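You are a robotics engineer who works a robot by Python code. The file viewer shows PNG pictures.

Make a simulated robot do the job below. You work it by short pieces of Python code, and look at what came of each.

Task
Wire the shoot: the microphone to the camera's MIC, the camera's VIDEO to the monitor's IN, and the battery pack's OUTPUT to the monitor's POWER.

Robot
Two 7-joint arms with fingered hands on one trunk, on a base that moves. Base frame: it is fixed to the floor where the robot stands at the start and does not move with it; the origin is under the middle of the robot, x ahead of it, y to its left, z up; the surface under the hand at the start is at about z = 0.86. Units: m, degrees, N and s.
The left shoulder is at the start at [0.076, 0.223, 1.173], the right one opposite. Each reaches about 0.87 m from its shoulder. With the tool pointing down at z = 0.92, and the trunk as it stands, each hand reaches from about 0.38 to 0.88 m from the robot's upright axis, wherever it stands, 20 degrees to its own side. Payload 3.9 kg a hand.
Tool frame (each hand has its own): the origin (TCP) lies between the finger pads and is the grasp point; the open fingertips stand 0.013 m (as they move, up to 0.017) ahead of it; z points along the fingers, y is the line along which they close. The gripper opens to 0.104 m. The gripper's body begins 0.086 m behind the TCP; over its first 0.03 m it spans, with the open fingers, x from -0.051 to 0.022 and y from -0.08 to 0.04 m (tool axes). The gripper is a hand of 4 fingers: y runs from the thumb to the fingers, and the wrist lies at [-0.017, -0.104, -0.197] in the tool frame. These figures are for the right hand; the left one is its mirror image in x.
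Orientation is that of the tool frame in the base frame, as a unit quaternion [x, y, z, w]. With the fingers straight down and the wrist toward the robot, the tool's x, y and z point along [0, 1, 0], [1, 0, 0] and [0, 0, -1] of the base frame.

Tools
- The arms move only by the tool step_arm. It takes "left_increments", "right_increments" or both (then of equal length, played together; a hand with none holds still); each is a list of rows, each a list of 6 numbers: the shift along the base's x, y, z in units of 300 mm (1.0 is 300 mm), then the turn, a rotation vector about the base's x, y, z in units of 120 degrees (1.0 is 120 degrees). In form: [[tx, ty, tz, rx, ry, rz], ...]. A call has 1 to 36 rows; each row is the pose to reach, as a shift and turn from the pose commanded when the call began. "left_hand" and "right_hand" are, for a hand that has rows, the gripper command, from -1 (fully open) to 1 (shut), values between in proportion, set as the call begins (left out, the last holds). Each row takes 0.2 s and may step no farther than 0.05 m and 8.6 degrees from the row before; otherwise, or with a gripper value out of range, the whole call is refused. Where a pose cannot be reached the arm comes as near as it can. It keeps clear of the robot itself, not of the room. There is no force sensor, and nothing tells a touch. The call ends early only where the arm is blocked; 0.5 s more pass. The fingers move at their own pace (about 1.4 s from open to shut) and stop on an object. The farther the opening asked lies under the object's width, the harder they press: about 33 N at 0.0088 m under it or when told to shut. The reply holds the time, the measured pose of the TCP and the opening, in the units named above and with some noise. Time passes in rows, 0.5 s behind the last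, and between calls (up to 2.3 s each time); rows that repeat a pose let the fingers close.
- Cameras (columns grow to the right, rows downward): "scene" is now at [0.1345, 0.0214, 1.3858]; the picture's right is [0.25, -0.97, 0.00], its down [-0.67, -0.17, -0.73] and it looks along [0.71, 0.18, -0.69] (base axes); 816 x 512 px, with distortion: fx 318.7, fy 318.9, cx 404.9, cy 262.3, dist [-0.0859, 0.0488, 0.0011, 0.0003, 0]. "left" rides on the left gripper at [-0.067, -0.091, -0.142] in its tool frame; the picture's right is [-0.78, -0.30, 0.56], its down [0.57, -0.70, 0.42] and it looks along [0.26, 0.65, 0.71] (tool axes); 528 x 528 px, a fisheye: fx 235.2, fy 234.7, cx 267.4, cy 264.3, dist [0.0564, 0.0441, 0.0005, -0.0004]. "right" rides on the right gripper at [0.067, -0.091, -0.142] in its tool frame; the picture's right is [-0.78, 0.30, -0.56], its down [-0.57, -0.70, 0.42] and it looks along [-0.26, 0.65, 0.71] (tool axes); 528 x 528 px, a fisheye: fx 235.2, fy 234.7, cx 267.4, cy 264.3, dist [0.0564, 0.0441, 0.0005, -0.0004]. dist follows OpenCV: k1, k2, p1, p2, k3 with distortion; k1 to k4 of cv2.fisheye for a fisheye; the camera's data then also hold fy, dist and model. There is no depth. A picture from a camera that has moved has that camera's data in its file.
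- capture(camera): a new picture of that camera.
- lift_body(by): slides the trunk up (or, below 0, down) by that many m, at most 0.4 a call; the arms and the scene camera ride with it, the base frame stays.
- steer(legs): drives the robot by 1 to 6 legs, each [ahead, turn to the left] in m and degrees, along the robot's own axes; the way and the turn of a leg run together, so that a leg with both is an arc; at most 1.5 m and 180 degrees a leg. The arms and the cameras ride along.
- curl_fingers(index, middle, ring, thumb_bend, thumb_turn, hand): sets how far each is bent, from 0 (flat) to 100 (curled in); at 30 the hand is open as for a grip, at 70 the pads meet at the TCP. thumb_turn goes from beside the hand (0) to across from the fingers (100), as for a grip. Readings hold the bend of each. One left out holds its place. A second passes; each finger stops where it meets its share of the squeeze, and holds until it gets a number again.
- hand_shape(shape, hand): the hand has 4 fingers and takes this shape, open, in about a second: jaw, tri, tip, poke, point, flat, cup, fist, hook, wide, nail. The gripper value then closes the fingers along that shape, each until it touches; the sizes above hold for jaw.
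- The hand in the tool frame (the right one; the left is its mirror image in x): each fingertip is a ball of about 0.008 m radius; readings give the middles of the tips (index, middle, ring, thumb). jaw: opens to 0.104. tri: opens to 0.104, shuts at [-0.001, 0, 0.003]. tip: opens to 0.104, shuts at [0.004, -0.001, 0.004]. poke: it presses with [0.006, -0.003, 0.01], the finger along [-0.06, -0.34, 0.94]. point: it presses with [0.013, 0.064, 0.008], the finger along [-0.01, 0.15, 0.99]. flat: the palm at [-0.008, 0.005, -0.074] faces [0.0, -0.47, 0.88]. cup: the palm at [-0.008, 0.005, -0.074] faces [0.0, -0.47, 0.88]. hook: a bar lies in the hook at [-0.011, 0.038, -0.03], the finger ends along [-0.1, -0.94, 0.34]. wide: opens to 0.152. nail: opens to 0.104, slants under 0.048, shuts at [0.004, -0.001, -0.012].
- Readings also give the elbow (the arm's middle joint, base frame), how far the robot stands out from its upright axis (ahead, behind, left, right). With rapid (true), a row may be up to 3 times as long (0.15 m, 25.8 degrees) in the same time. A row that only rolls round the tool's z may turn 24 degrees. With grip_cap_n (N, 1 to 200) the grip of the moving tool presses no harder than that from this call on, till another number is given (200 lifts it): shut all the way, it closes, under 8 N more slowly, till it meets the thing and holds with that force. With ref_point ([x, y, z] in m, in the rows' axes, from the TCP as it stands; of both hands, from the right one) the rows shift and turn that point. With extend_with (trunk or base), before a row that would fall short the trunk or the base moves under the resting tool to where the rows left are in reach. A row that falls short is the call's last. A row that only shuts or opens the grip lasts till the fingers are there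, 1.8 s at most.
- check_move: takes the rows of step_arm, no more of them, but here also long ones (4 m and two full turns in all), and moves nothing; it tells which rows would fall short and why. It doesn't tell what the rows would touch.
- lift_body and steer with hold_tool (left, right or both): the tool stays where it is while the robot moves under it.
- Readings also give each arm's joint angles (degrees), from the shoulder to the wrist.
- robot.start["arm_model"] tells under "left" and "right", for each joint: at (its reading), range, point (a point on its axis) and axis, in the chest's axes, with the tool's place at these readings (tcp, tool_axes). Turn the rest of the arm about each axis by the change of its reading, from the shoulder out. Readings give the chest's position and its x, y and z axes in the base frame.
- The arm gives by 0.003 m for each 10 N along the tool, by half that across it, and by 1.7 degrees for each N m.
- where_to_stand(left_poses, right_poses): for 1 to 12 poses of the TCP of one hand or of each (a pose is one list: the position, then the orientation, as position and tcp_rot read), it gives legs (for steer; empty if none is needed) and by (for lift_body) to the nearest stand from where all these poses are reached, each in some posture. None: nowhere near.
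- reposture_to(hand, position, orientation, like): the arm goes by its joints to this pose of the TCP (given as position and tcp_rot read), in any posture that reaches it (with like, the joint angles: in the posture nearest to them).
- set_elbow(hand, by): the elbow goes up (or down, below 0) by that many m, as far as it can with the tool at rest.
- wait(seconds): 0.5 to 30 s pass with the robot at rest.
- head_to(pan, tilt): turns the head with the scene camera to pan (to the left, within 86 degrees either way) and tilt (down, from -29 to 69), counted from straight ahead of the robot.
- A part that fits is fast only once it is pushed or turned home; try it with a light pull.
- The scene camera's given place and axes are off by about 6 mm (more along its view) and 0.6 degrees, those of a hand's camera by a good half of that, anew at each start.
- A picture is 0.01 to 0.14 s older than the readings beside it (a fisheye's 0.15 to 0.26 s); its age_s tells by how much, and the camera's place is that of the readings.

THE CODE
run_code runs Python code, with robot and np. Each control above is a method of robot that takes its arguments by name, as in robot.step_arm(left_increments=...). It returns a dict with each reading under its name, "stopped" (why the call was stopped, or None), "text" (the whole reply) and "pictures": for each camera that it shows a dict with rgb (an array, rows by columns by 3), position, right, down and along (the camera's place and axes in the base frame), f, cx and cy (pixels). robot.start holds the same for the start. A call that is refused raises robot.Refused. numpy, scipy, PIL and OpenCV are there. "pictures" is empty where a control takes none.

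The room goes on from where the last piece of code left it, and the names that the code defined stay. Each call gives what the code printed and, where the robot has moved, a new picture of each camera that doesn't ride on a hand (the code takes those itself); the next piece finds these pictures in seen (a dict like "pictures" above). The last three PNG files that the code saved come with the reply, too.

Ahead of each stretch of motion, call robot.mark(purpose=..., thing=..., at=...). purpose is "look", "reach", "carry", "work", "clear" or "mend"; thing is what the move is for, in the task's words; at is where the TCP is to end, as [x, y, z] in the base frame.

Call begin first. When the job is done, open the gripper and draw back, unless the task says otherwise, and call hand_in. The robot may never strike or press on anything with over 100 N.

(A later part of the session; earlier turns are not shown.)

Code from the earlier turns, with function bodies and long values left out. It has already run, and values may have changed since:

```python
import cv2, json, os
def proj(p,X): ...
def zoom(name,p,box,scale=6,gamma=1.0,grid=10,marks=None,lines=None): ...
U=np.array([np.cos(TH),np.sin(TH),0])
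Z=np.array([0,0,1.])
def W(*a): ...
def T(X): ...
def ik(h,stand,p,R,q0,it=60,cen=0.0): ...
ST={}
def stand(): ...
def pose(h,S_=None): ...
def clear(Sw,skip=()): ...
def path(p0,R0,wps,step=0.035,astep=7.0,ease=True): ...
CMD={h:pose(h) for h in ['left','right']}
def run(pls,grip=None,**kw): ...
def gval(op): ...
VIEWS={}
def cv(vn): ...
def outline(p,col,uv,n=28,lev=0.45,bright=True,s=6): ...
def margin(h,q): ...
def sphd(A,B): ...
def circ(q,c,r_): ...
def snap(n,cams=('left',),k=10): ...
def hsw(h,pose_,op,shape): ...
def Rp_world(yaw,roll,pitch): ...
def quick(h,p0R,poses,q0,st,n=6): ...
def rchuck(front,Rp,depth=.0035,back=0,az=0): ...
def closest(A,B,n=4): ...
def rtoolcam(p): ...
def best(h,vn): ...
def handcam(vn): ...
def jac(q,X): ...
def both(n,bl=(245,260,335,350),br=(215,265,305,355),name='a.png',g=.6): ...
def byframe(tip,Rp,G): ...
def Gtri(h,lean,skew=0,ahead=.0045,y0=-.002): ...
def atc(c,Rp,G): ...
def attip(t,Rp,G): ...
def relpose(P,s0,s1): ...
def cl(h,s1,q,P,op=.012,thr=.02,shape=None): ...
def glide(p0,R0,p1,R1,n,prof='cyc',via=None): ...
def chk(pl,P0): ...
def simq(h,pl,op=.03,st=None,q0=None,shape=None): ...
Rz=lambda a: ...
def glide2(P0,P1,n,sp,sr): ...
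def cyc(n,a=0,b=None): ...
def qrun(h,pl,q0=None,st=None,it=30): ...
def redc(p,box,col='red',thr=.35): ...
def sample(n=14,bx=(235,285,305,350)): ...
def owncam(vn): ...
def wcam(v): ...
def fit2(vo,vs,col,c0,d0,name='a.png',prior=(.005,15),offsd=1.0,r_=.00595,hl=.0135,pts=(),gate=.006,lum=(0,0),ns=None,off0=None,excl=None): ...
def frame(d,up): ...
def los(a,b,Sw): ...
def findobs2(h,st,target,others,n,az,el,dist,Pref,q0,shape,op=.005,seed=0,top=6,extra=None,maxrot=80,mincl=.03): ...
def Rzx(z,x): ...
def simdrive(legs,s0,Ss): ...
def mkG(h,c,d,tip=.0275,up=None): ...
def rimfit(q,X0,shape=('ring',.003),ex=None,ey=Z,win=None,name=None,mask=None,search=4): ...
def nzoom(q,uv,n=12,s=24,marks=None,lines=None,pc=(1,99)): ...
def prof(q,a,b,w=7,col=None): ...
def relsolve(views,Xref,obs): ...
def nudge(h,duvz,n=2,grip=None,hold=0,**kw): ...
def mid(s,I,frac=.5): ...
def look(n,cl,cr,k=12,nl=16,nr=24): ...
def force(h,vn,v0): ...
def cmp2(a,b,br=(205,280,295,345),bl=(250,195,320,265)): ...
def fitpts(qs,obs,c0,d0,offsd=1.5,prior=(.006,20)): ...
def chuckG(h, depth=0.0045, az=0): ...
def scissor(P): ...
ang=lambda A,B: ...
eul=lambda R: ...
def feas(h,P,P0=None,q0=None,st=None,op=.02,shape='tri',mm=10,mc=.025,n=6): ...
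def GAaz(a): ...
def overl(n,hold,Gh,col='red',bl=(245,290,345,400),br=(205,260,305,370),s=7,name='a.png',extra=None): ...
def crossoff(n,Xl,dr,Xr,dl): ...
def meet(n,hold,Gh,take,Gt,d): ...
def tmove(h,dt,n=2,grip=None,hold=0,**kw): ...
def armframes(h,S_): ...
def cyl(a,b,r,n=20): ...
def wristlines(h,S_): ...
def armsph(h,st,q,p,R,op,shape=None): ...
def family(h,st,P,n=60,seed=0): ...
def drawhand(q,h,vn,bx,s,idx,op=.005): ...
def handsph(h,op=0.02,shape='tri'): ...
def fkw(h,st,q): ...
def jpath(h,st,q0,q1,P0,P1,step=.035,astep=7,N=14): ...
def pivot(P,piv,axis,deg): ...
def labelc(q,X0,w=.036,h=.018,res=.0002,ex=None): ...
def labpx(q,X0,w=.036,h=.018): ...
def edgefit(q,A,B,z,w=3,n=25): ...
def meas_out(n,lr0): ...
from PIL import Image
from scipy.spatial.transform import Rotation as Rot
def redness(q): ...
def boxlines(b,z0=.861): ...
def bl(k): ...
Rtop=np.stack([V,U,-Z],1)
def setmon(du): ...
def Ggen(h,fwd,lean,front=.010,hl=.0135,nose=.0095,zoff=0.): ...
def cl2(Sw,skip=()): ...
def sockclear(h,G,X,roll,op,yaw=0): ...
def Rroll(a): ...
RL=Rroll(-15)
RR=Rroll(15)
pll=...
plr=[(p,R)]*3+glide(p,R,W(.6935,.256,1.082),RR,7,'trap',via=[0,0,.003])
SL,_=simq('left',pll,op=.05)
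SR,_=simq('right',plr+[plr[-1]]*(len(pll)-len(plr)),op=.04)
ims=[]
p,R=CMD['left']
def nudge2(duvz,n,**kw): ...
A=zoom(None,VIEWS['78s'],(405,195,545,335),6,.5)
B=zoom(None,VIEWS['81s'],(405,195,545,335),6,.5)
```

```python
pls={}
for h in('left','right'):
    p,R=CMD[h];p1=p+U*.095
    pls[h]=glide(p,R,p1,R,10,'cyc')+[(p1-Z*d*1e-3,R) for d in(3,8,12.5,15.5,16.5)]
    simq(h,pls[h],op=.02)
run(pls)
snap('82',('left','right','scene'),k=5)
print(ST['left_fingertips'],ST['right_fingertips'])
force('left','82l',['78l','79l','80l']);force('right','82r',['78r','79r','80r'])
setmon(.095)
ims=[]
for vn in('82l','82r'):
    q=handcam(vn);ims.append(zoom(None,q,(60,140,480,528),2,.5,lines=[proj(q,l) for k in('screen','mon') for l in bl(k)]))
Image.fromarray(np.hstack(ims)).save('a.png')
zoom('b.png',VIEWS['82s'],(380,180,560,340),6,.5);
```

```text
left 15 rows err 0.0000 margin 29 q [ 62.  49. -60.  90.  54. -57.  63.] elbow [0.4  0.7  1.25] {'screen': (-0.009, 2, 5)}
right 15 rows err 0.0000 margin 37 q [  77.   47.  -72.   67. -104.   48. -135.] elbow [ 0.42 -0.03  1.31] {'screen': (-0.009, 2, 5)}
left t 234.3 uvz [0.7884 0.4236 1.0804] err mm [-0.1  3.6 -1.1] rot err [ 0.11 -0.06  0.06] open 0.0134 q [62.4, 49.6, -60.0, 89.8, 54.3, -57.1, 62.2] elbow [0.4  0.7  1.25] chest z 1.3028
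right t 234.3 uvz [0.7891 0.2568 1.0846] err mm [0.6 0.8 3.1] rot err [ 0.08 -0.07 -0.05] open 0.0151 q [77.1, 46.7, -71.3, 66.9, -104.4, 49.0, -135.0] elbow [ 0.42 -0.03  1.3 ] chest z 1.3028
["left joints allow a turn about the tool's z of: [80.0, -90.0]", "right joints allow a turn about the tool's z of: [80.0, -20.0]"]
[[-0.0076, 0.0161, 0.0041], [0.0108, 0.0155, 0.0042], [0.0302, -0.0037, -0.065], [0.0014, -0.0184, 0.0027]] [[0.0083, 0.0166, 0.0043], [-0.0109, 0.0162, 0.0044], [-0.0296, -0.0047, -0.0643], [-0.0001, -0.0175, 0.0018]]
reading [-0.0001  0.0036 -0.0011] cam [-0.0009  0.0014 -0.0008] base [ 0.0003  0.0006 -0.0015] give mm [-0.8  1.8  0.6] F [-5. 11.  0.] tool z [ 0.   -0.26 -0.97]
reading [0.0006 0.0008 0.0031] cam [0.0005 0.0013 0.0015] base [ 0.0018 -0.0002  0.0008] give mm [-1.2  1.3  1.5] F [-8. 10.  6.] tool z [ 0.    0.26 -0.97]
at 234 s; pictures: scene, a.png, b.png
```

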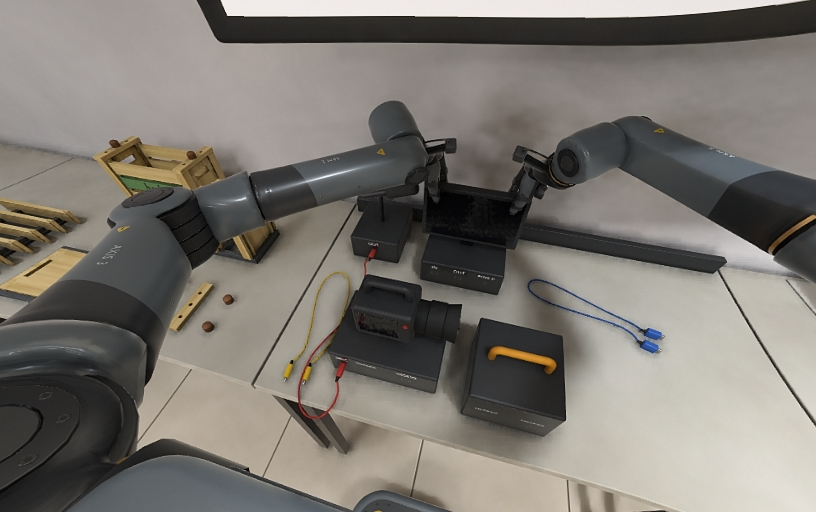

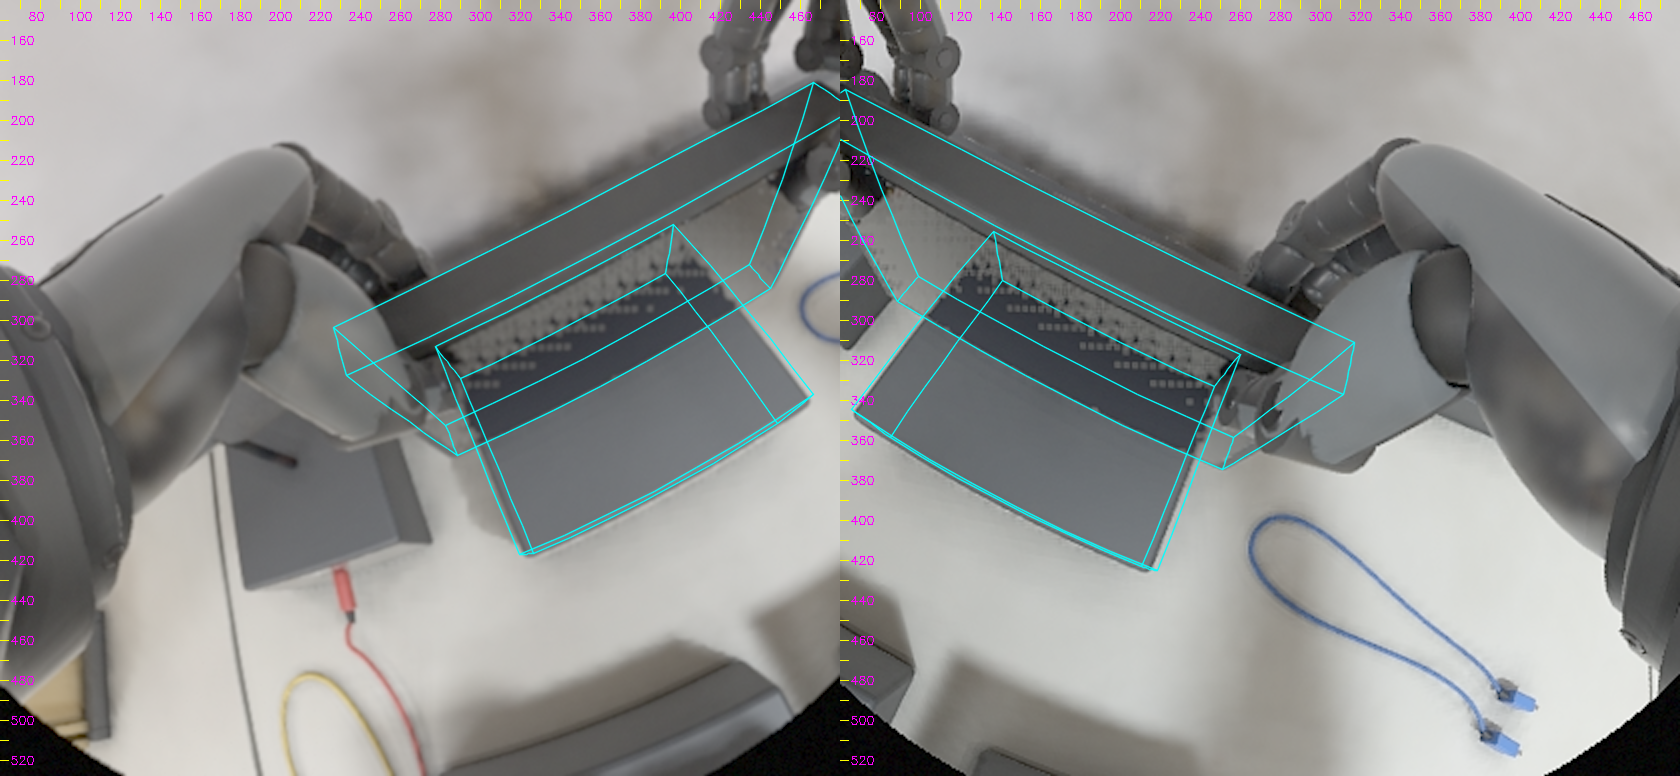

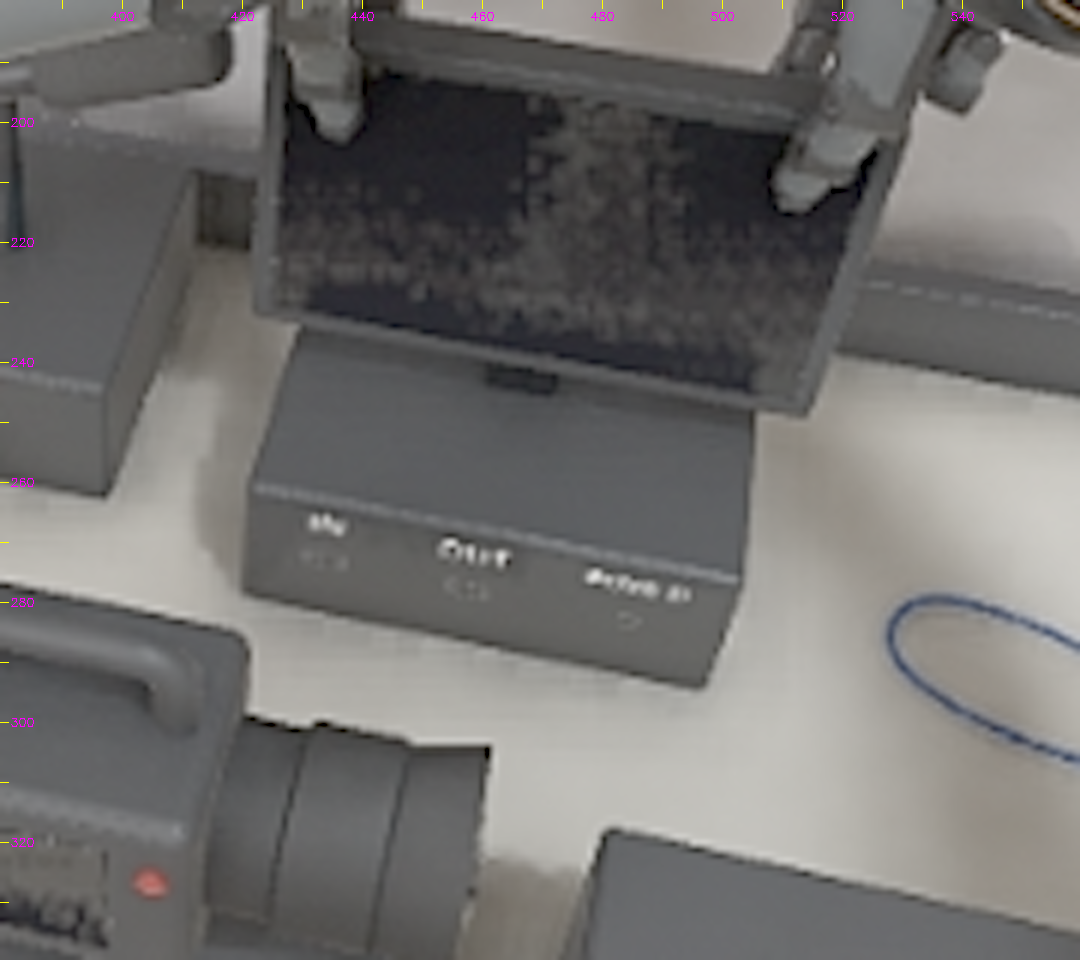

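```python
snap('82',('right','scene'),k=16)
A=nzoom(VIEWS['82r'],(393,497),n=26,s=16,pc=(.3,99.7));B=nzoom(VIEWS['82s'],(650,340),n=21,s=20,pc=(.3,99.7));h=min(len(A),len(B))
Image.fromarray(np.hstack([A[:h],B[:h]])).save('a.png')
A=nzoom(VIEWS['73r'],(398,450),n=21,s=20,pc=(.3,99.7));B=nzoom(VIEWS['78r'],(397,445),n=21,s=20,pc=(.3,99.7));h=min(len(A),len(B))
Image.fromarray(np.hstack([A[:h],B[:h]])).save('b.png')
A=nzoom(VIEWS['82s'],(446,273),n=21,s=20,pc=(1,97));B=nzoom(VIEWS['82s'],(406,378),n=14,s=30,pc=(1,92));h=min(len(A),len(B))
Image.fromarray(np.hstack([A[:h],B[:h]])).save('c.png')
```

```text
at 234 s; pictures: a.png, b.png, c.png
```

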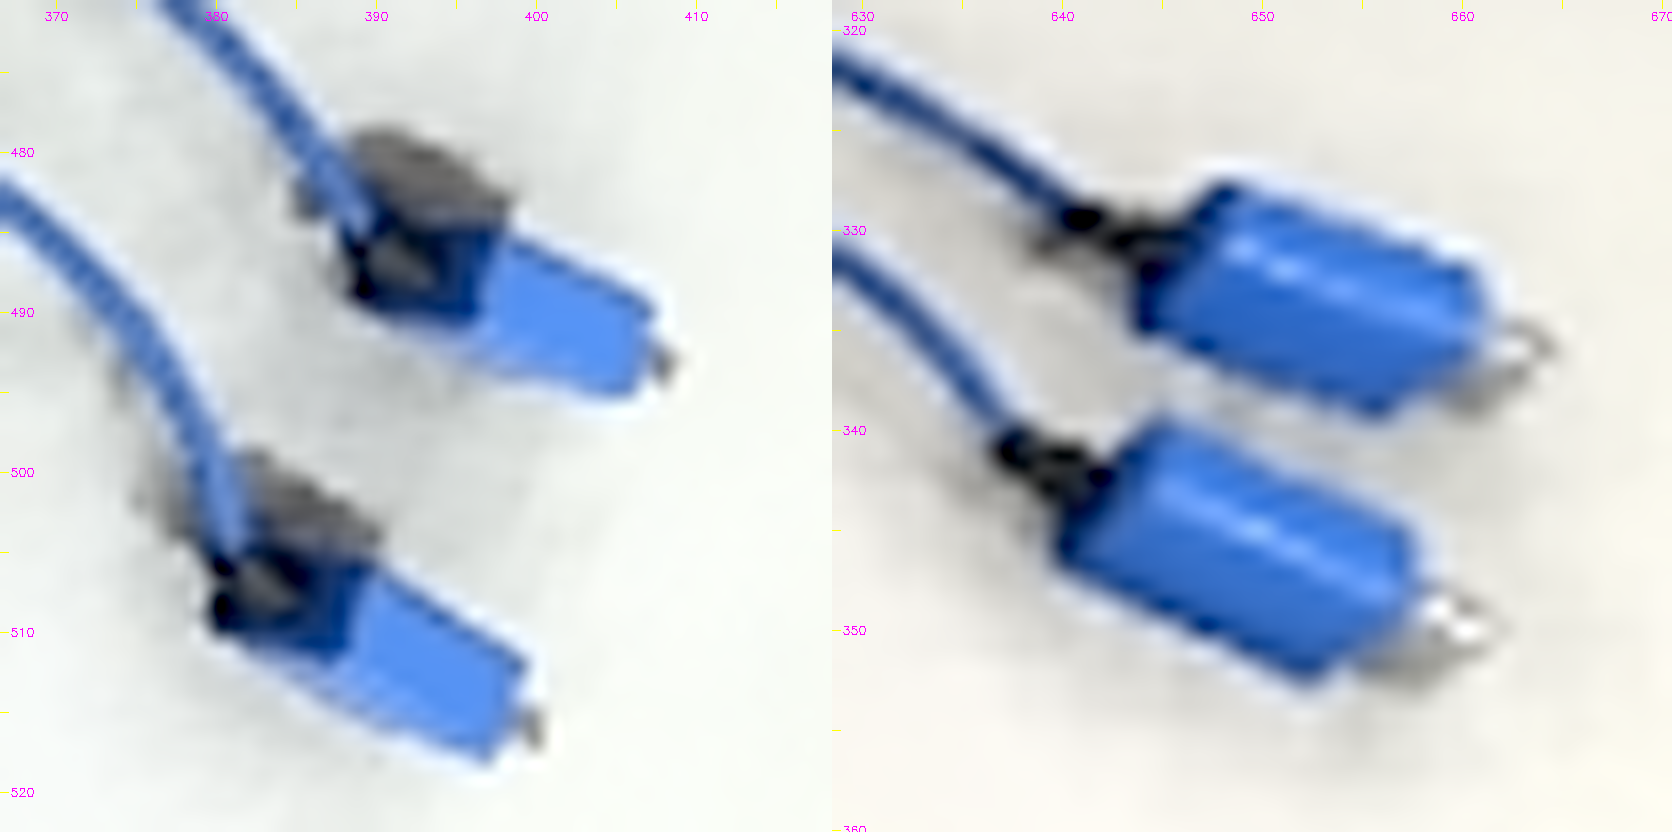

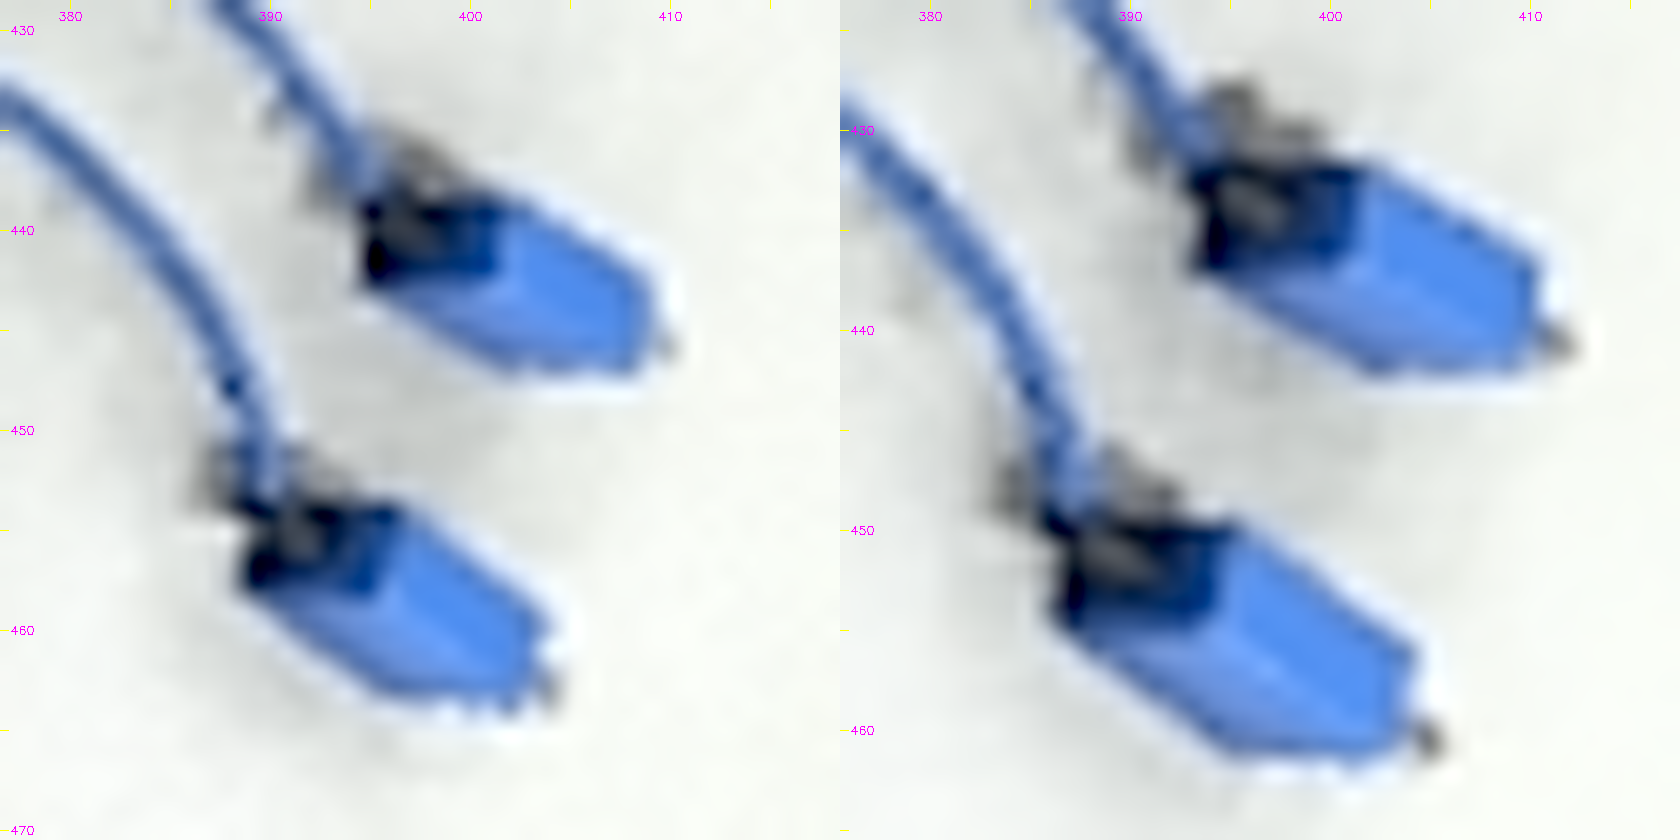

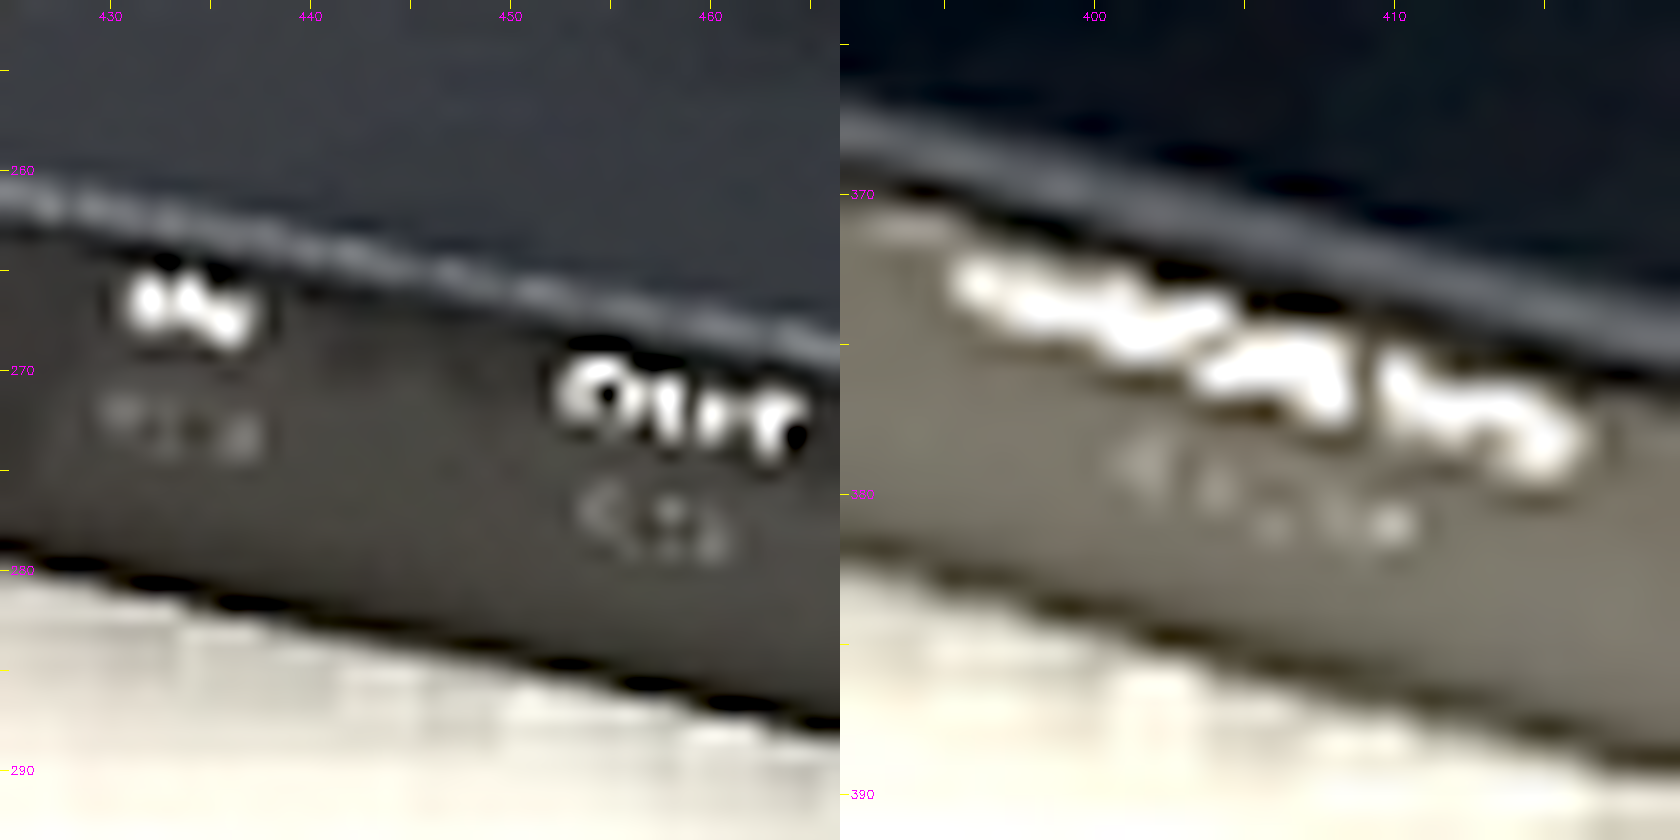

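```python
from scipy.spatial import ConvexHull
from scipy.optimize import least_squares
SG=np.array([[a,b,c] for a in(-1,1) for b in(-1,1) for c in(-1,1)],float)
def bcorn(c,R,dims): return c+(SG*np.array(dims)/2)@R.T
def blines(c,R,dims):
    C=bcorn(c,R,dims);return [C[[i,j]] for i in range(8) for j in range(i+1,8) if np.abs(SG[i]-SG[j]).sum()==2]
def hullsd(uv,P):
    H=ConvexHull(uv);E=H.equations;D=P@E[:,:2].T+E[:,2];d=D.max(1)
    return d
def tfit_box(vns,c0,yaw0,dims0,stand_=True,fixd=False,name='a.png',offsd=1.0,zt=.861):
    qs=[wcam(v) for v in vns];data=[]
    def model(x):
        dims=x[3:6] if not fixd else np.array(dims0);R=Rp_world(x[2],90 if stand_ else 0,0);c=W(x[0],x[1],zt+(dims[1] if stand_ else dims[2])/2);return c,R,dims
    x0=np.r_[c0[0],c0[1],yaw0,dims0,np.zeros(2*len(qs))]
    for q in qs:
        c,R,dims=model(x0);px=q['f']/np.linalg.norm(c-q['position'])
        P,nr,lm=outline(q,'blue',proj(q,c)[0],n=int(.024*px)+4);data.append(P[(lm>90)&(np.abs(hullsd(proj(q,bcorn(c,R,dims)),P))<.006*px+1)])
    def f(x):
        c,R,dims=model(x);r=[x[6:]/offsd,(x[3:6]-dims0)/.01]
        for i,(q,P) in enumerate(zip(qs,data)): r.append(hullsd(proj(q,bcorn(c,R,dims))+x[6+2*i:8+2*i],P)/.2)
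        return np.concatenate(r)
    x=x0
    for fs in(10,3,1): x=least_squares(f,x,loss='cauchy',f_scale=fs,x_scale=[1e-3,1e-3,1,1e-3,1e-3,1e-3]+[1]*(2*len(qs))).x
    c,R,dims=model(x);print('c',T(c).round(4),'yaw',x[2].round(1),'dims',(dims*1e3).round(1),'off',x[6:].round(1));ims=[]
    for i,(q,P) in enumerate(zip(qs,data)):
        off=x[6+2*i:8+2*i];u,v=(proj(q,c)[0]+off).astype(int);px=q['f']/np.linalg.norm(c-q['position']);n=int(.028*px)+6;s=max(2,(1640//len(qs) if len(qs)>1 else 820)//(2*n));bx=(u-n,v-n,u+n,v+n)
        if v+n>q['rgb'].shape[0]: bx=(u-n,q['rgb'].shape[0]-2*n,u+n,q['rgb'].shape[0])
        img=zoom(None,q,bx,s,.8,lines=[proj(q,l)+off for l in blines(c,R,dims)])
        for a_ in P[::2]: cv2.circle(img,(int((a_[0]-bx[0]+.5)*s),int((a_[1]-bx[1]+.5)*s)),1,(255,0,0),-1)
        ims.append(img)
    h=min(len(i) for i in ims)
    if name: Image.fromarray(np.hstack([i[:h] for i in ims])).save(name)
    return c,x[2],dims
b1=tfit_box(['82s','73r','78r','82r'],(0.683,-0.111),-110,(.03,.022,.011),name='a.png')
b2=tfit_box(['82s','73r','78r','82r'],(0.645,-0.098),-110,(.03,.022,.011),name='b.png')
```

```text
c [ 0.6825 -0.1068  0.8709] yaw -103.0 dims [36.1 19.8 10.8] off [ 1.  -0.  -0.2  0.5 -0.7  0.6 -0.1 -0.7]
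c [ 0.647  -0.0922  0.8707] yaw -109.1 dims [35.3 19.4 11.1] off [ 1.1 -0.1 -0.1  0.4 -0.5  0.5 -0.5 -1.1]
at 234 s; pictures: a.png, b.png
```

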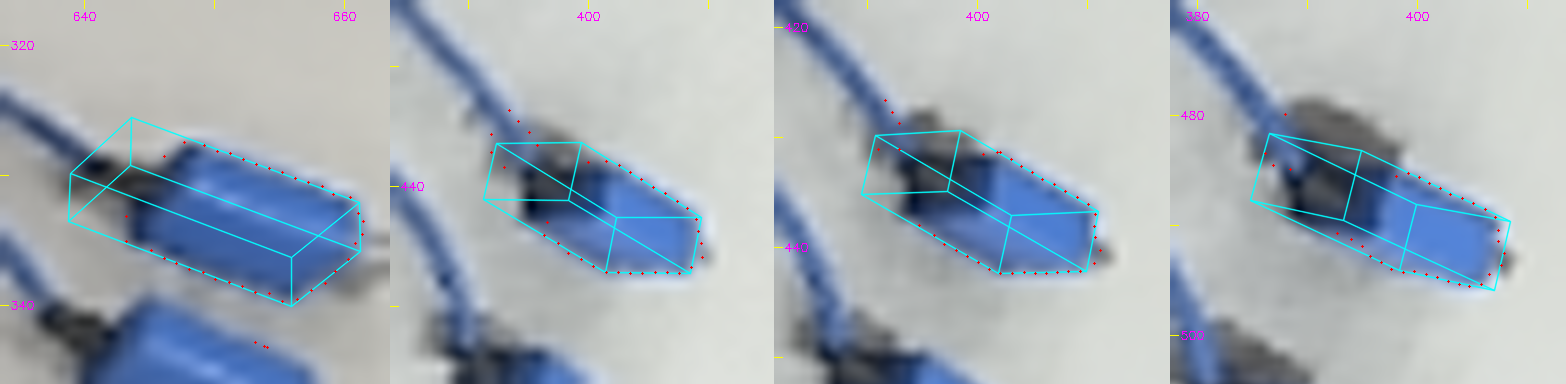

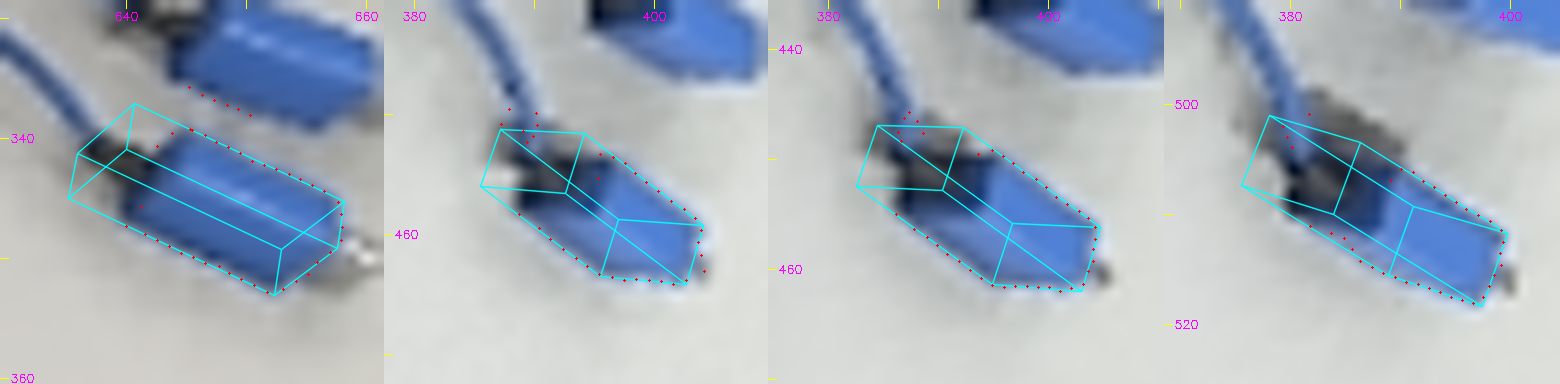

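```python
def Gpinch(h,fwd,lean,front=.015,hl=.0135,nose=.0095,zoff=.002,x0=.004,z0=.004):
    sg=1 if h=='right' else -1;s=sg*(1 if fwd=='i' else -1);L_=np.radians(lean)
    d=np.array([s*np.cos(L_),0,np.sin(L_)]);up=np.array([s*np.sin(L_),0,-np.cos(L_)])
    c=np.array([sg*x0,0,z0])+(front-hl)*d-zoff*up
    return dict(c=c,Rp=np.stack([d,np.cross(up,d),up],1),tip=hl+nose,hl=hl,nose=nose)
XIN=W(.711,.405,.897);XVID=W(.431,.401,.897)
def famrep(h,st,P,n=40):
    sol=family(h,st,P,n);out=[]
    for sgn in(1,-1):
        s=[q for q in sol if np.sign(q[5])==sgn]
        s=[q for q in s if min(v[0] for k,v in clear(armsph(h,st,q,*P,.02,'tip')[29:]).items())>.01]
        if s:
            s=np.array(s);b=max(s,key=lambda q:margin(h,q));out.append('j6%+d n=%d best %s m=%.0f'%(sgn,len(s),b.round().astype(int).tolist(),margin(h,b)))
    return out
st=stand();print(st,ST['robot x, y, heading'],[ (k,ST[k]) for k in ST if 'stands' in k])
for lean in(12,22):
    G=Gpinch('right','r',lean)
    for nm,P in(('pick',atc(W(.697,-.114,.8665),Rp_world(-105,0,0),G)),('IN',atc(XIN-.0135*U,Rp_world(0,0,0),G)),('VID',atc(XVID-.0135*U,Rp_world(0,0,0),G))):
        for z in(1.3,1.2):
            print(lean,nm,z,famrep('right',st[:3]+(z,),P))
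        print('   ',{k:(round(float(v[0]),3),v[1]) for k,v in cl2(hsw('right',P,.02,'tip')).items() if v[0]<.02})
```

```text
(0.151, 0.2923, np.float64(-14.743562836470735), 1.3028) [0.146, 0.2936, -15.0] [('stands out', [0.775, 0.241, 0.452, 0.412])]
12 pick 1.3 ['j6+1 n=11 best [56, 69, -80, 69, -127, 38, -131] m=37', 'j6-1 n=14 best [31, 63, -57, 83, 27, -49, 61] m=61']
12 pick 1.2 ['j6+1 n=11 best [62, 79, -78, 80, -120, 46, -136] m=36', 'j6-1 n=13 best [23, 59, -30, 94, 29, -66, 44] m=49']
    {'table': (-0.0, 0)}
12 IN 1.3 ['j6+1 n=15 best [60, 16, -64, 43, -82, 47, 104] m=39', 'j6-1 n=12 best [71, 23, -83, 68, 96, -35, -45] m=46']
12 IN 1.2 ['j6+1 n=6 best [64, 23, -57, 55, -89, 56, 117] m=46', 'j6-1 n=10 best [71, 29, -71, 79, 87, -48, -36] m=52']
    {'mon': (-0.004, 11)}
12 VID 1.3 ['j6+1 n=17 best [21, 30, -51, 112, -135, 61, 145] m=27', 'j6-1 n=12 best [-8, 3, -49, 121, 14, -79, -47] m=23']
12 VID 1.2 ['j6+1 n=18 best [21, 23, -40, 121, -135, 80, 147] m=23', 'j6-1 n=11 best [118, 36, -133, 127, -17, -15, 108] m=14']
    {'cam': (-0.004, 11), 'cambody': (0.011, 15), 'lens': (0.015, 21)}
22 pick 1.3 ['j6+1 n=12 best [78, 60, -115, 68, -125, 39, -115] m=32', 'j6-1 n=16 best [30, 56, -53, 81, 18, -59, 56] m=56']
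22 pick 1.2 ['j6+1 n=11 best [86, 73, -110, 80, -121, 47, -125] m=37', 'j6-1 n=13 best [36, 68, -54, 95, 29, -67, 55] m=48']
    {'table': (-0.001, 0)}
22 IN 1.3 ['j6+1 n=16 best [63, 24, -77, 55, -79, 32, 109] m=47', 'j6-1 n=13 best [57, 24, -71, 77, 64, -37, -36] m=47']
22 IN 1.2 ['j6+1 n=8 best [63, 28, -60, 66, -96, 47, 121] m=51', 'j6-1 n=11 best [77, 35, -84, 89, 76, -33, -23] m=55']
    {'mon': (0.002, 11), 'lens': (0.013, 27)}
22 VID 1.3 ['j6+1 n=14 best [14, 30, -50, 118, -148, 59, 143] m=16', 'j6-1 n=13 best [-19, 0, -52, 123, 3, -71, -58] m=21']
22 VID 1.2 ['j6+1 n=16 best [92, 44, -96, 127, -134, 39, -152] m=17', 'j6-1 n=12 best [119, 33, -134, 132, -11, -30, 99] m=12']
    {'cam': (0.002, 11)}
at 234 s; pictures: none, as the robot has not moved
```

```python
DB=np.array([.027,.020,.011]);DN=np.array([.0095,.014,.0045])
def pluglines(c,Rp): return blines(c,Rp,DB)+blines(c+Rp[:,0]*(DB[0]+DN[0])/2,Rp,DN)
ims=[]
q=owncam('75r')
for lean in(12,25,40):
    G=Gpinch('right','r',lean,front=.017)
    ims.append(zoom(None,q,(225,270,315,360),6,.5,lines=[proj(q,l) for l in pluglines(G['c'],G['Rp'])]))
Image.fromarray(np.hstack(ims)).save('a.png')
print([ (k,VIEWS[k]['ST']['left_fingertips']) for k in VIEWS if k[-1]=='l' and 'ST' in VIEWS[k] and VIEWS[k]['ST']['left_fingertips'][1][2]<-.03][::4])
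```

```text
[('4l', [[-0.0076, 0.0176, 0.0037], [0.011, -0.0039, -0.0444], [0.03, -0.0075, -0.0546], [-0.0004, -0.0209, 0.0036]]), ('8l', [[-0.0062, 0.0075, 0.0037], [0.0113, -0.0039, -0.0485], [0.0301, -0.0072, -0.0559], [-0.0002, -0.0091, 0.0028]]), ('12l', [[-0.009, 0.0167, -0.0114], [0.0108, -0.003, -0.0457], [0.03, -0.0071, -0.0544], [-0.0014, -0.0187, -0.0143]]), ('16l', [[-0.008, 0.0069, -0.0104], [0.0111, -0.0021, -0.0565], [0.0294, -0.0041, -0.0651], [-0.0003, -0.0136, -0.0137]]), ('20l', [[-0.008, 0.0069, -0.0104], [0.0111, -0.0021, -0.0565], [0.0294, -0.0041, -0.0651], [-0.0002, -0.0139, -0.0132]]), ('24l', [[-0.0095, 0.0196, -0.0107], [0.0107, -0.004, -0.047], [0.031, -0.0067, -0.0538], [-0.001, -0.021, -0.0132]]), ('28l', [[-0.0065, -0.0091, -0.0033], [0.0109, -0.0026, -0.0565], [0.03, -0.0032, -0.0644], [0.0124, 0.0027, -0.0031]]), ('37l', [[-0.0063, -0.0103, -0.0018], [0.0109, -0.0026, -0.0565], [0.03, -0.0032, -0.0644], [0.012, 0.0032, -0.0045]]), ('41l', [[-0.0063, -0.0103, -0.0018], [0.0109, -0.0026, -0.0565], [0.03, -0.0032, -0.0644], [0.012, 0.0032, -0.0045]]), ('45l', [[-0.0063, -0.0103, -0.0018], [0.0109, -0.0026, -0.0565], [0.03, -0.0032, -0.0644], [0.012, 0.0032, -0.0045]]), ('48l', [[-0.0063, -0.0103, -0.0018], [0.0109, -0.0026, -0.0565], [0.03, -0.0032, -0.0644], [0.012, 0.0032, -0.0045]]), ('52l', [[-0.0092, 0.0275, 0.0037], [0.0116, -0.0011, -0.0571], [0.03, -0.0032, -0.0644], [0.0127, -0.0001, -0.0018]])]
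at 234 s; pictures: a.png
```

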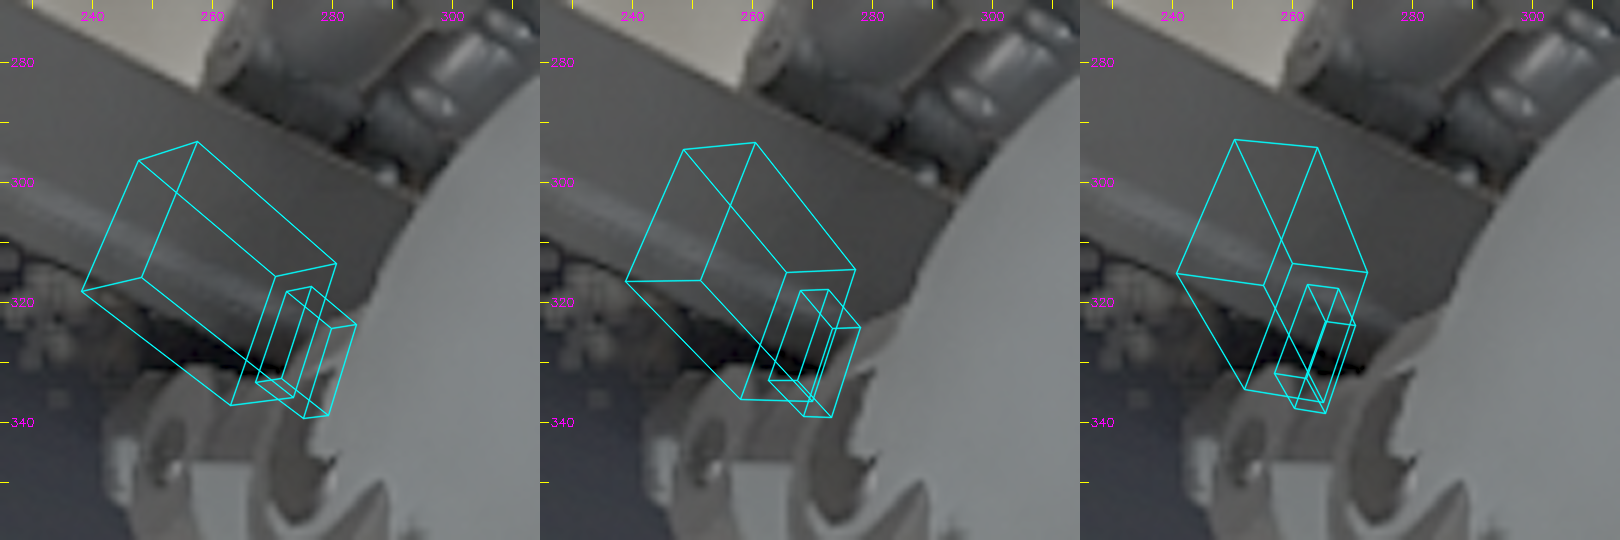

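```python
_hs3=handsph
def handsph(h,op=0.02,shape='tri'):
    S_=_hs3(h,op,shape);sg=1 if h=='left' else -1
    if shape in('tip','nail'):
        S_[10]=(sg*.011,.025,-.032,.010);S_[11]=(sg*.011,0.002,-.036,.010);S_[12]=(sg*.011,-.003,-.0565,.009);S_[13]=(sg*.011,.028,-.052,.010)
    return S_
def Gp2(h,fwd,lean,skew,front,zoff=.002):
    sg=1 if h=='right' else -1;s=sg*(1 if fwd=='i' else -1);L_=np.radians(lean)
    d=np.array([s*np.cos(L_),0,np.sin(L_)]);up=np.array([s*np.sin(L_),0,-np.cos(L_)])
    Rz_=Rot.from_euler('z',-sg*skew,degrees=True).as_matrix();d=Rz_@d;up=Rz_@up
    c=np.array([sg*.004,-.001,.0035])+(front-.0135)*d-zoff*up
    return dict(c=c,Rp=np.stack([d,np.cross(up,d),up],1),tip=.023,hl=.0135,nose=.0095)
for lean in(6,10,14):
    GB=Gp2('right','r',lean,13,.0195)
    for nm,X in(('IN',XIN),('VID',XVID)):
        for back in(0,.016):
            P=atc(X-(.0135+back)*U,Rp_world(0,0,0),GB)
            print(lean,nm,back,{k:(round(float(v[0]),3),v[1]) for k,v in cl2(hsw('right',P,.018,'tip')).items() if v[0]<.02})
GB=Gp2('right','r',10,13,.0195);print(GB)
PIN_=atc(XIN-(.0135+.013)*U,Rp_world(0,0,0),GB)
qIN,e,pts=ik('right',st,*PIN_,[71,23,-83,68,96,-35,-45],200);print(qIN.round(),e,T(pts[3]))
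others=armsph('right',st,qIN,*PIN_,.018,'tip')
Pl=(W(.70,.52,1.12),CMD['left'][1]);ql0,_,_=quick('left',CMD['left'],[Pl],ST['left_joint angles'],st)
obs=findobs2('left',st,XIN,others,9000,(72,100),(15,42),(.11,.2),Pl,ql0,'tri',op=.03,maxrot=130,mincl=.02,top=10)
```

```text
6 IN 0 {'mon': (-0.006, 10)}
6 IN 0.016 {'mon': (0.004, 15), 'lens': (0.02, 27)}
6 VID 0 {'cam': (-0.006, 10), 'cambody': (0.005, 15), 'lens': (0.01, 19)}
6 VID 0.016 {'cam': (0.004, 15)}
10 IN 0 {'mon': (-0.003, 10)}
10 IN 0.016 {'mon': (0.006, 15), 'lens': (0.008, 27)}
10 VID 0 {'cam': (-0.003, 10), 'cambody': (0.009, 15), 'lens': (0.015, 19)}
10 VID 0.016 {'cam': (0.006, 15)}
14 IN 0 {'mon': (-0.0, 10), 'lens': (0.01, 27)}
14 IN 0.016 {'mon': (0.009, 15), 'lens': (-0.004, 27)}
14 VID 0 {'cam': (-0.0, 10), 'cambody': (0.012, 15)}
14 VID 0.016 {'cam': (0.009, 15)}
{'c': array([-0.00141901,  0.00025108,  0.0065115 ]), 'Rp': array([[-0.95956719,  0.22495105, -0.16919759],
       [ 0.22153354,  0.97437006,  0.03906234],
       [ 0.17364818,  0.        , -0.98480775]]), 'tip': 0.023, 'hl': 0.0135, 'nose': 0.0095}
[ 72.  28. -92.  79.  77. -25. -11.] 1.801530743493833e-07 [0.43713038 0.04959623 1.23855191]
0
at 234 s; pictures: none, as the robot has not moved
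```

```python
def hover(vn,hh,shape,op,idx=None,n=60,s=7):
    q=wcam(vn);t,R=best(hh,vn) if vn[:-1]+hh[0] not in VIEWS else best(hh,vn[:-1]+hh[0]);S_=handsph(hh,op,shape);idx=range(20) if idx is None else idx
    c=proj(q,t+R@np.array([0,0,-.03]))[0].astype(int);c=np.clip(c,n,np.array(q['rgb'].shape[1::-1])-n)
    return zoom(None,q,(c[0]-n,c[1]-n,c[0]+n,c[1]+n),s,.5,lines=[circ(q,t+R@S_[i,:3],S_[i,3]) for i in idx])
cand=[k for k in VIEWS if k[-1] in'rs' and 'ST' in VIEWS[k] and VIEWS[k]['ST']['left_fingertips'][1][2]<-.05]
for k in cand:
    q=wcam(k);t,R=pose('left',VIEWS[k]['ST']);d=t-q['position'];D=np.linalg.norm(d)
    if D<.33 and d@q['along']/D>.55: print(k,round(D,2),(R.T@d/D).round(2),end=' | ')
```

```text
Traceback (most recent call last):
  File "code186", line 7, in <module>
    q=wcam(k);t,R=pose('left',VIEWS[k]['ST']);d=t-q['position'];D=np.linalg.norm(d)
  File "code80", line 3, in wcam
    def wcam(v): return handcam(v) if v[-1] in 'lr' else corr(VIEWS[v])
                        ~~~~~~~^^^
  File "code52", line 6, in handcam
    h={'l':'left','r':'right'}[vn[-1]];t,R=best(h,vn);q=dict(VIEWS[vn]);q['position']=t+R@CAMP[h];q['right'],q['down'],q['along']=(R@CAMR[h]).T;return corr(q)
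                                           ~~~~^^^^^^
  File "code52", line 3, in best
    V_=VIEWS[vn];c=V_['CMD'][h];r_=pose(h,V_['ST']);k=campose_tool(V_,h)
                   ~~^^^^^^^
KeyError: 'CMD'
at 234 s; pictures: none, as the robot has not moved
```

```python
cand=[k for k in VIEWS if k[-1] in'rs' and 'CMD' in VIEWS[k] and VIEWS[k]['ST']['left_fingertips'][1][2]<-.05]
good=[]
for k in cand:
    q=wcam(k);t,R=pose('left',VIEWS[k]['ST']);d=t-q['position'];D=np.linalg.norm(d)
    if D<.36 and d@q['along']/D>.55: print(k,round(D,2),(R.T@d/D).round(2),end=' | ');good.append((abs((R.T@d/D)[2]),k))
good.sort()
def hover(vn,hh,shape,op,idx=None,n=60,s=7):
    q=wcam(vn);t,R=pose(hh,VIEWS[vn]['ST']);S_=handsph(hh,op,shape);idx=range(20) if idx is None else idx
    c=proj(q,t+R@np.array([0,0,-.03]))[0].astype(int);c=np.clip(c,n,np.array(q['rgb'].shape[1::-1])-n)
    return zoom(None,q,(c[0]-n,c[1]-n,c[0]+n,c[1]+n),s,.5,lines=[circ(q,t+R@S_[i,:3],S_[i,3]) for i in idx])
ks=[g[1] for g in good[:2]];print(ks)
Image.fromarray(np.hstack([hover(k,'left','tip',.002,[0,10,11,12,13,15,16,17],n=68,s=6) for k in ks])).save('a.png')
```

```text
21r 0.24 [ 0.92 -0.02  0.4 ] | 22r 0.19 [ 0.86 -0.11  0.49] | 23r 0.19 [ 0.86 -0.11  0.5 ] | 27r 0.24 [ 0.95 -0.06 -0.3 ] | 28r 0.24 [ 0.95 -0.06 -0.3 ] | 29r 0.24 [ 0.95 -0.06 -0.3 ] | 31s 0.33 [ 0.43  0.61 -0.67] | 32s 0.33 [ 0.43  0.61 -0.67] | 33s 0.33 [ 0.43  0.61 -0.67] | 34s 0.33 [ 0.43  0.61 -0.67] | 36r 0.21 [ 0.58  0.15 -0.8 ] | 37r 0.21 [ 0.57  0.16 -0.8 ] | 46r 0.23 [0.48 0.87 0.07] | 47r 0.21 [0.53 0.84 0.14] | 48r 0.2 [0.55 0.82 0.15] | 49r 0.2 [0.55 0.82 0.15] | 50r 0.2 [0.55 0.82 0.15] | 51r 0.2 [0.56 0.81 0.15] | 52r 0.21 [ 0.58  0.82 -0.05] | ['52r', '46r']
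at 234 s; pictures: a.png
```

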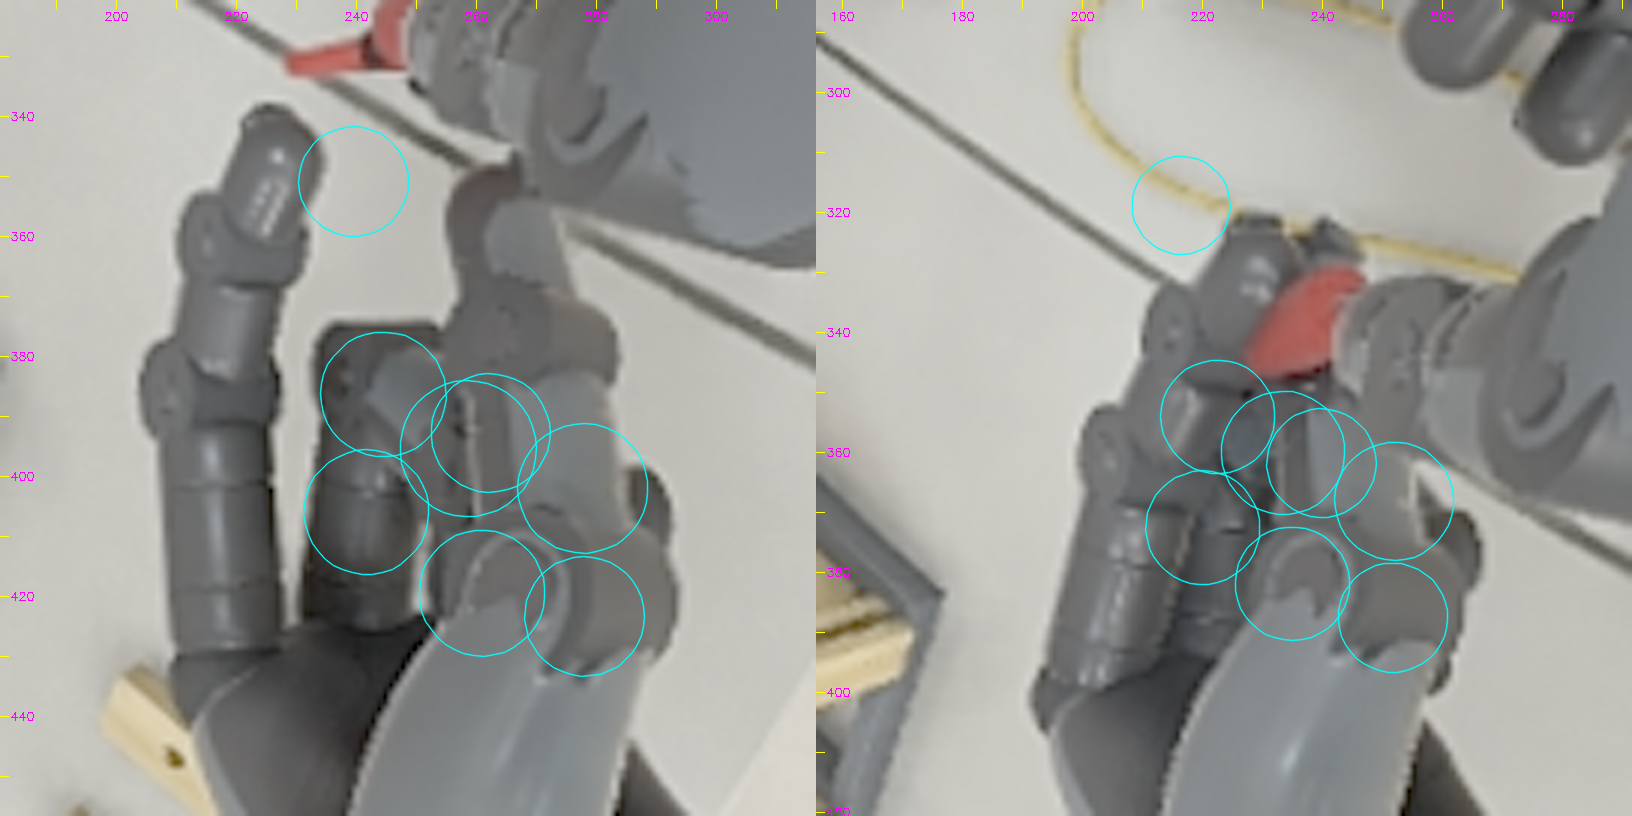

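```python
_hs4=handsph
def handsph(h,op=0.02,shape='tri'):
    if shape!='pin2':
        S_=_hs4(h,op,shape)
        if shape in('tip','nail'): S_[10,2]=-.030
        return S_
    S_=_hs4(h,op,'tip');sg=1 if h=='right' else -1
    S_[10:14]=[(-sg*.011,.105,-.033,.009),(-sg*.011,.087,-.044,.010),(-sg*.011,.067,-.055,.011),(-sg*.011,.047,-.066,.010)]
    S_[15,2]=-.038
    S_[5:9,0]+=sg*np.array([.007,.006,.004,.002]);return S_
def Gp3(lean,front,zoff=.002,skew=0,x0=.008):
    G=Gp2('right','r',lean,skew,front,zoff);G['c'][0]+=x0-.004;return G
for lean in(12,16,20):
    GB=Gp3(lean,.016)
    for nm,X in(('IN',XIN),('VID',XVID)):
        for back in(0,.016):
            P=atc(X-(.0135+back)*U,Rp_world(0,0,0),GB)
            print(lean,nm,back,{k:(round(float(v[0]),3),v[1]) for k,v in cl2(hsw('right',P,.018,'pin2')).items() if v[0]<.02})
GB=Gp3(16,.016)
PIN_=atc(XIN-(.0135+.013)*U,Rp_world(0,0,0),GB)
qIN,e,pts=ik('right',st,*PIN_,[71,23,-83,68,96,-35,-45],200);print(qIN.round(),e,T(pts[3]))
others=armsph('right',st,qIN,*PIN_,.018,'pin2')
for el in range(5,65,5):
    print(el,''.join(' %3d'%(1e3*los(XIN+.16*W(-np.cos(a)*np.cos(np.radians(el)),np.sin(a)*np.cos(np.radians(el)),np.sin(np.radians(el))),XIN-.003*U,others)) for a in np.radians(np.arange(-100,101,10))))
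```

```text
12 IN 0 {'mon': (0.005, 15)}
12 IN 0.016 {'mon': (0.005, 15)}
12 VID 0 {'cam': (-0.001, 10), 'cambody': (0.008, 15), 'lens': (0.012, 21)}
12 VID 0.016 {'cam': (0.005, 15)}
16 IN 0 {'mon': (0.007, 15)}
16 IN 0.016 {'mon': (0.008, 15), 'lens': (0.017, 27)}
16 VID 0 {'cam': (0.001, 10), 'cambody': (0.011, 15), 'lens': (0.018, 21)}
16 VID 0.016 {'cam': (0.008, 15)}
20 IN 0 {'mon': (0.008, 5)}
20 IN 0.016 {'mon': (0.011, 15), 'lens': (0.006, 27)}
20 VID 0 {'cam': (0.004, 10), 'cambody': (0.015, 15)}
20 VID 0.016 {'cam': (0.011, 15)}
[ 72.  26. -89.  76.  87. -28. -35.] 2.4465553281276423e-07 [0.43773895 0.05657259 1.23644961]
5   20  17  14  10   6   1  -3  -8  -3   2   7   5   0  -5  -4   0   6  10  14  18  21
10   20  17  14  10   6   1  -3  -6  -2   2   7   5   0  -4  -3   1   6  10  13  18  21
15   20  17  14  10   6   2  -2  -4  -1   2   7   6   1  -1  -3   0   6  11   4  15  21
20   20  17  14  11   6   0  -3  -1   0   3   8   7   3  -1  -7  -1   4   8  -5  11  21
25   20  17  15  11   4  -1  -7  -3   2   5   9   8   4  -2  -8  -2   4   3  -1  11  21
30   20  18  15  10   3  -2  -9  -5   1   7  10  10   5  -1  -5  -2   5  -1  -2  12  21
35   20  18  15  10   4  -1  -6  -3   2   8  11  11   6   0  -9  -5   3   0   1  13  19
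40   20  18  15  10   3  -4  -8  -3   3   9  12  13   3  -4  -5  -3   1  -8   2  14  14
45   20  19  16   9   1  -7 -13  -5   2  10  10   9   0  -7  -4   0   2  -4   3   9   9
50   20  19  15   6   0  -5 -10  -6   2   1   1   5  -4 -10  -1   0  -5   1   5   4   4
55   20  18   7  -3 -11 -14 -14  -9  -4  -6  -6  -2  -3  -8   0   0  -6   0   1   0   0
60   20  12   0 -10 -22 -26 -17 -19 -12 -14 -14  -7   0  -2  -8  -6   0   1  -2  -5  -4
at 234 s; pictures: none, as the robot has not moved
```

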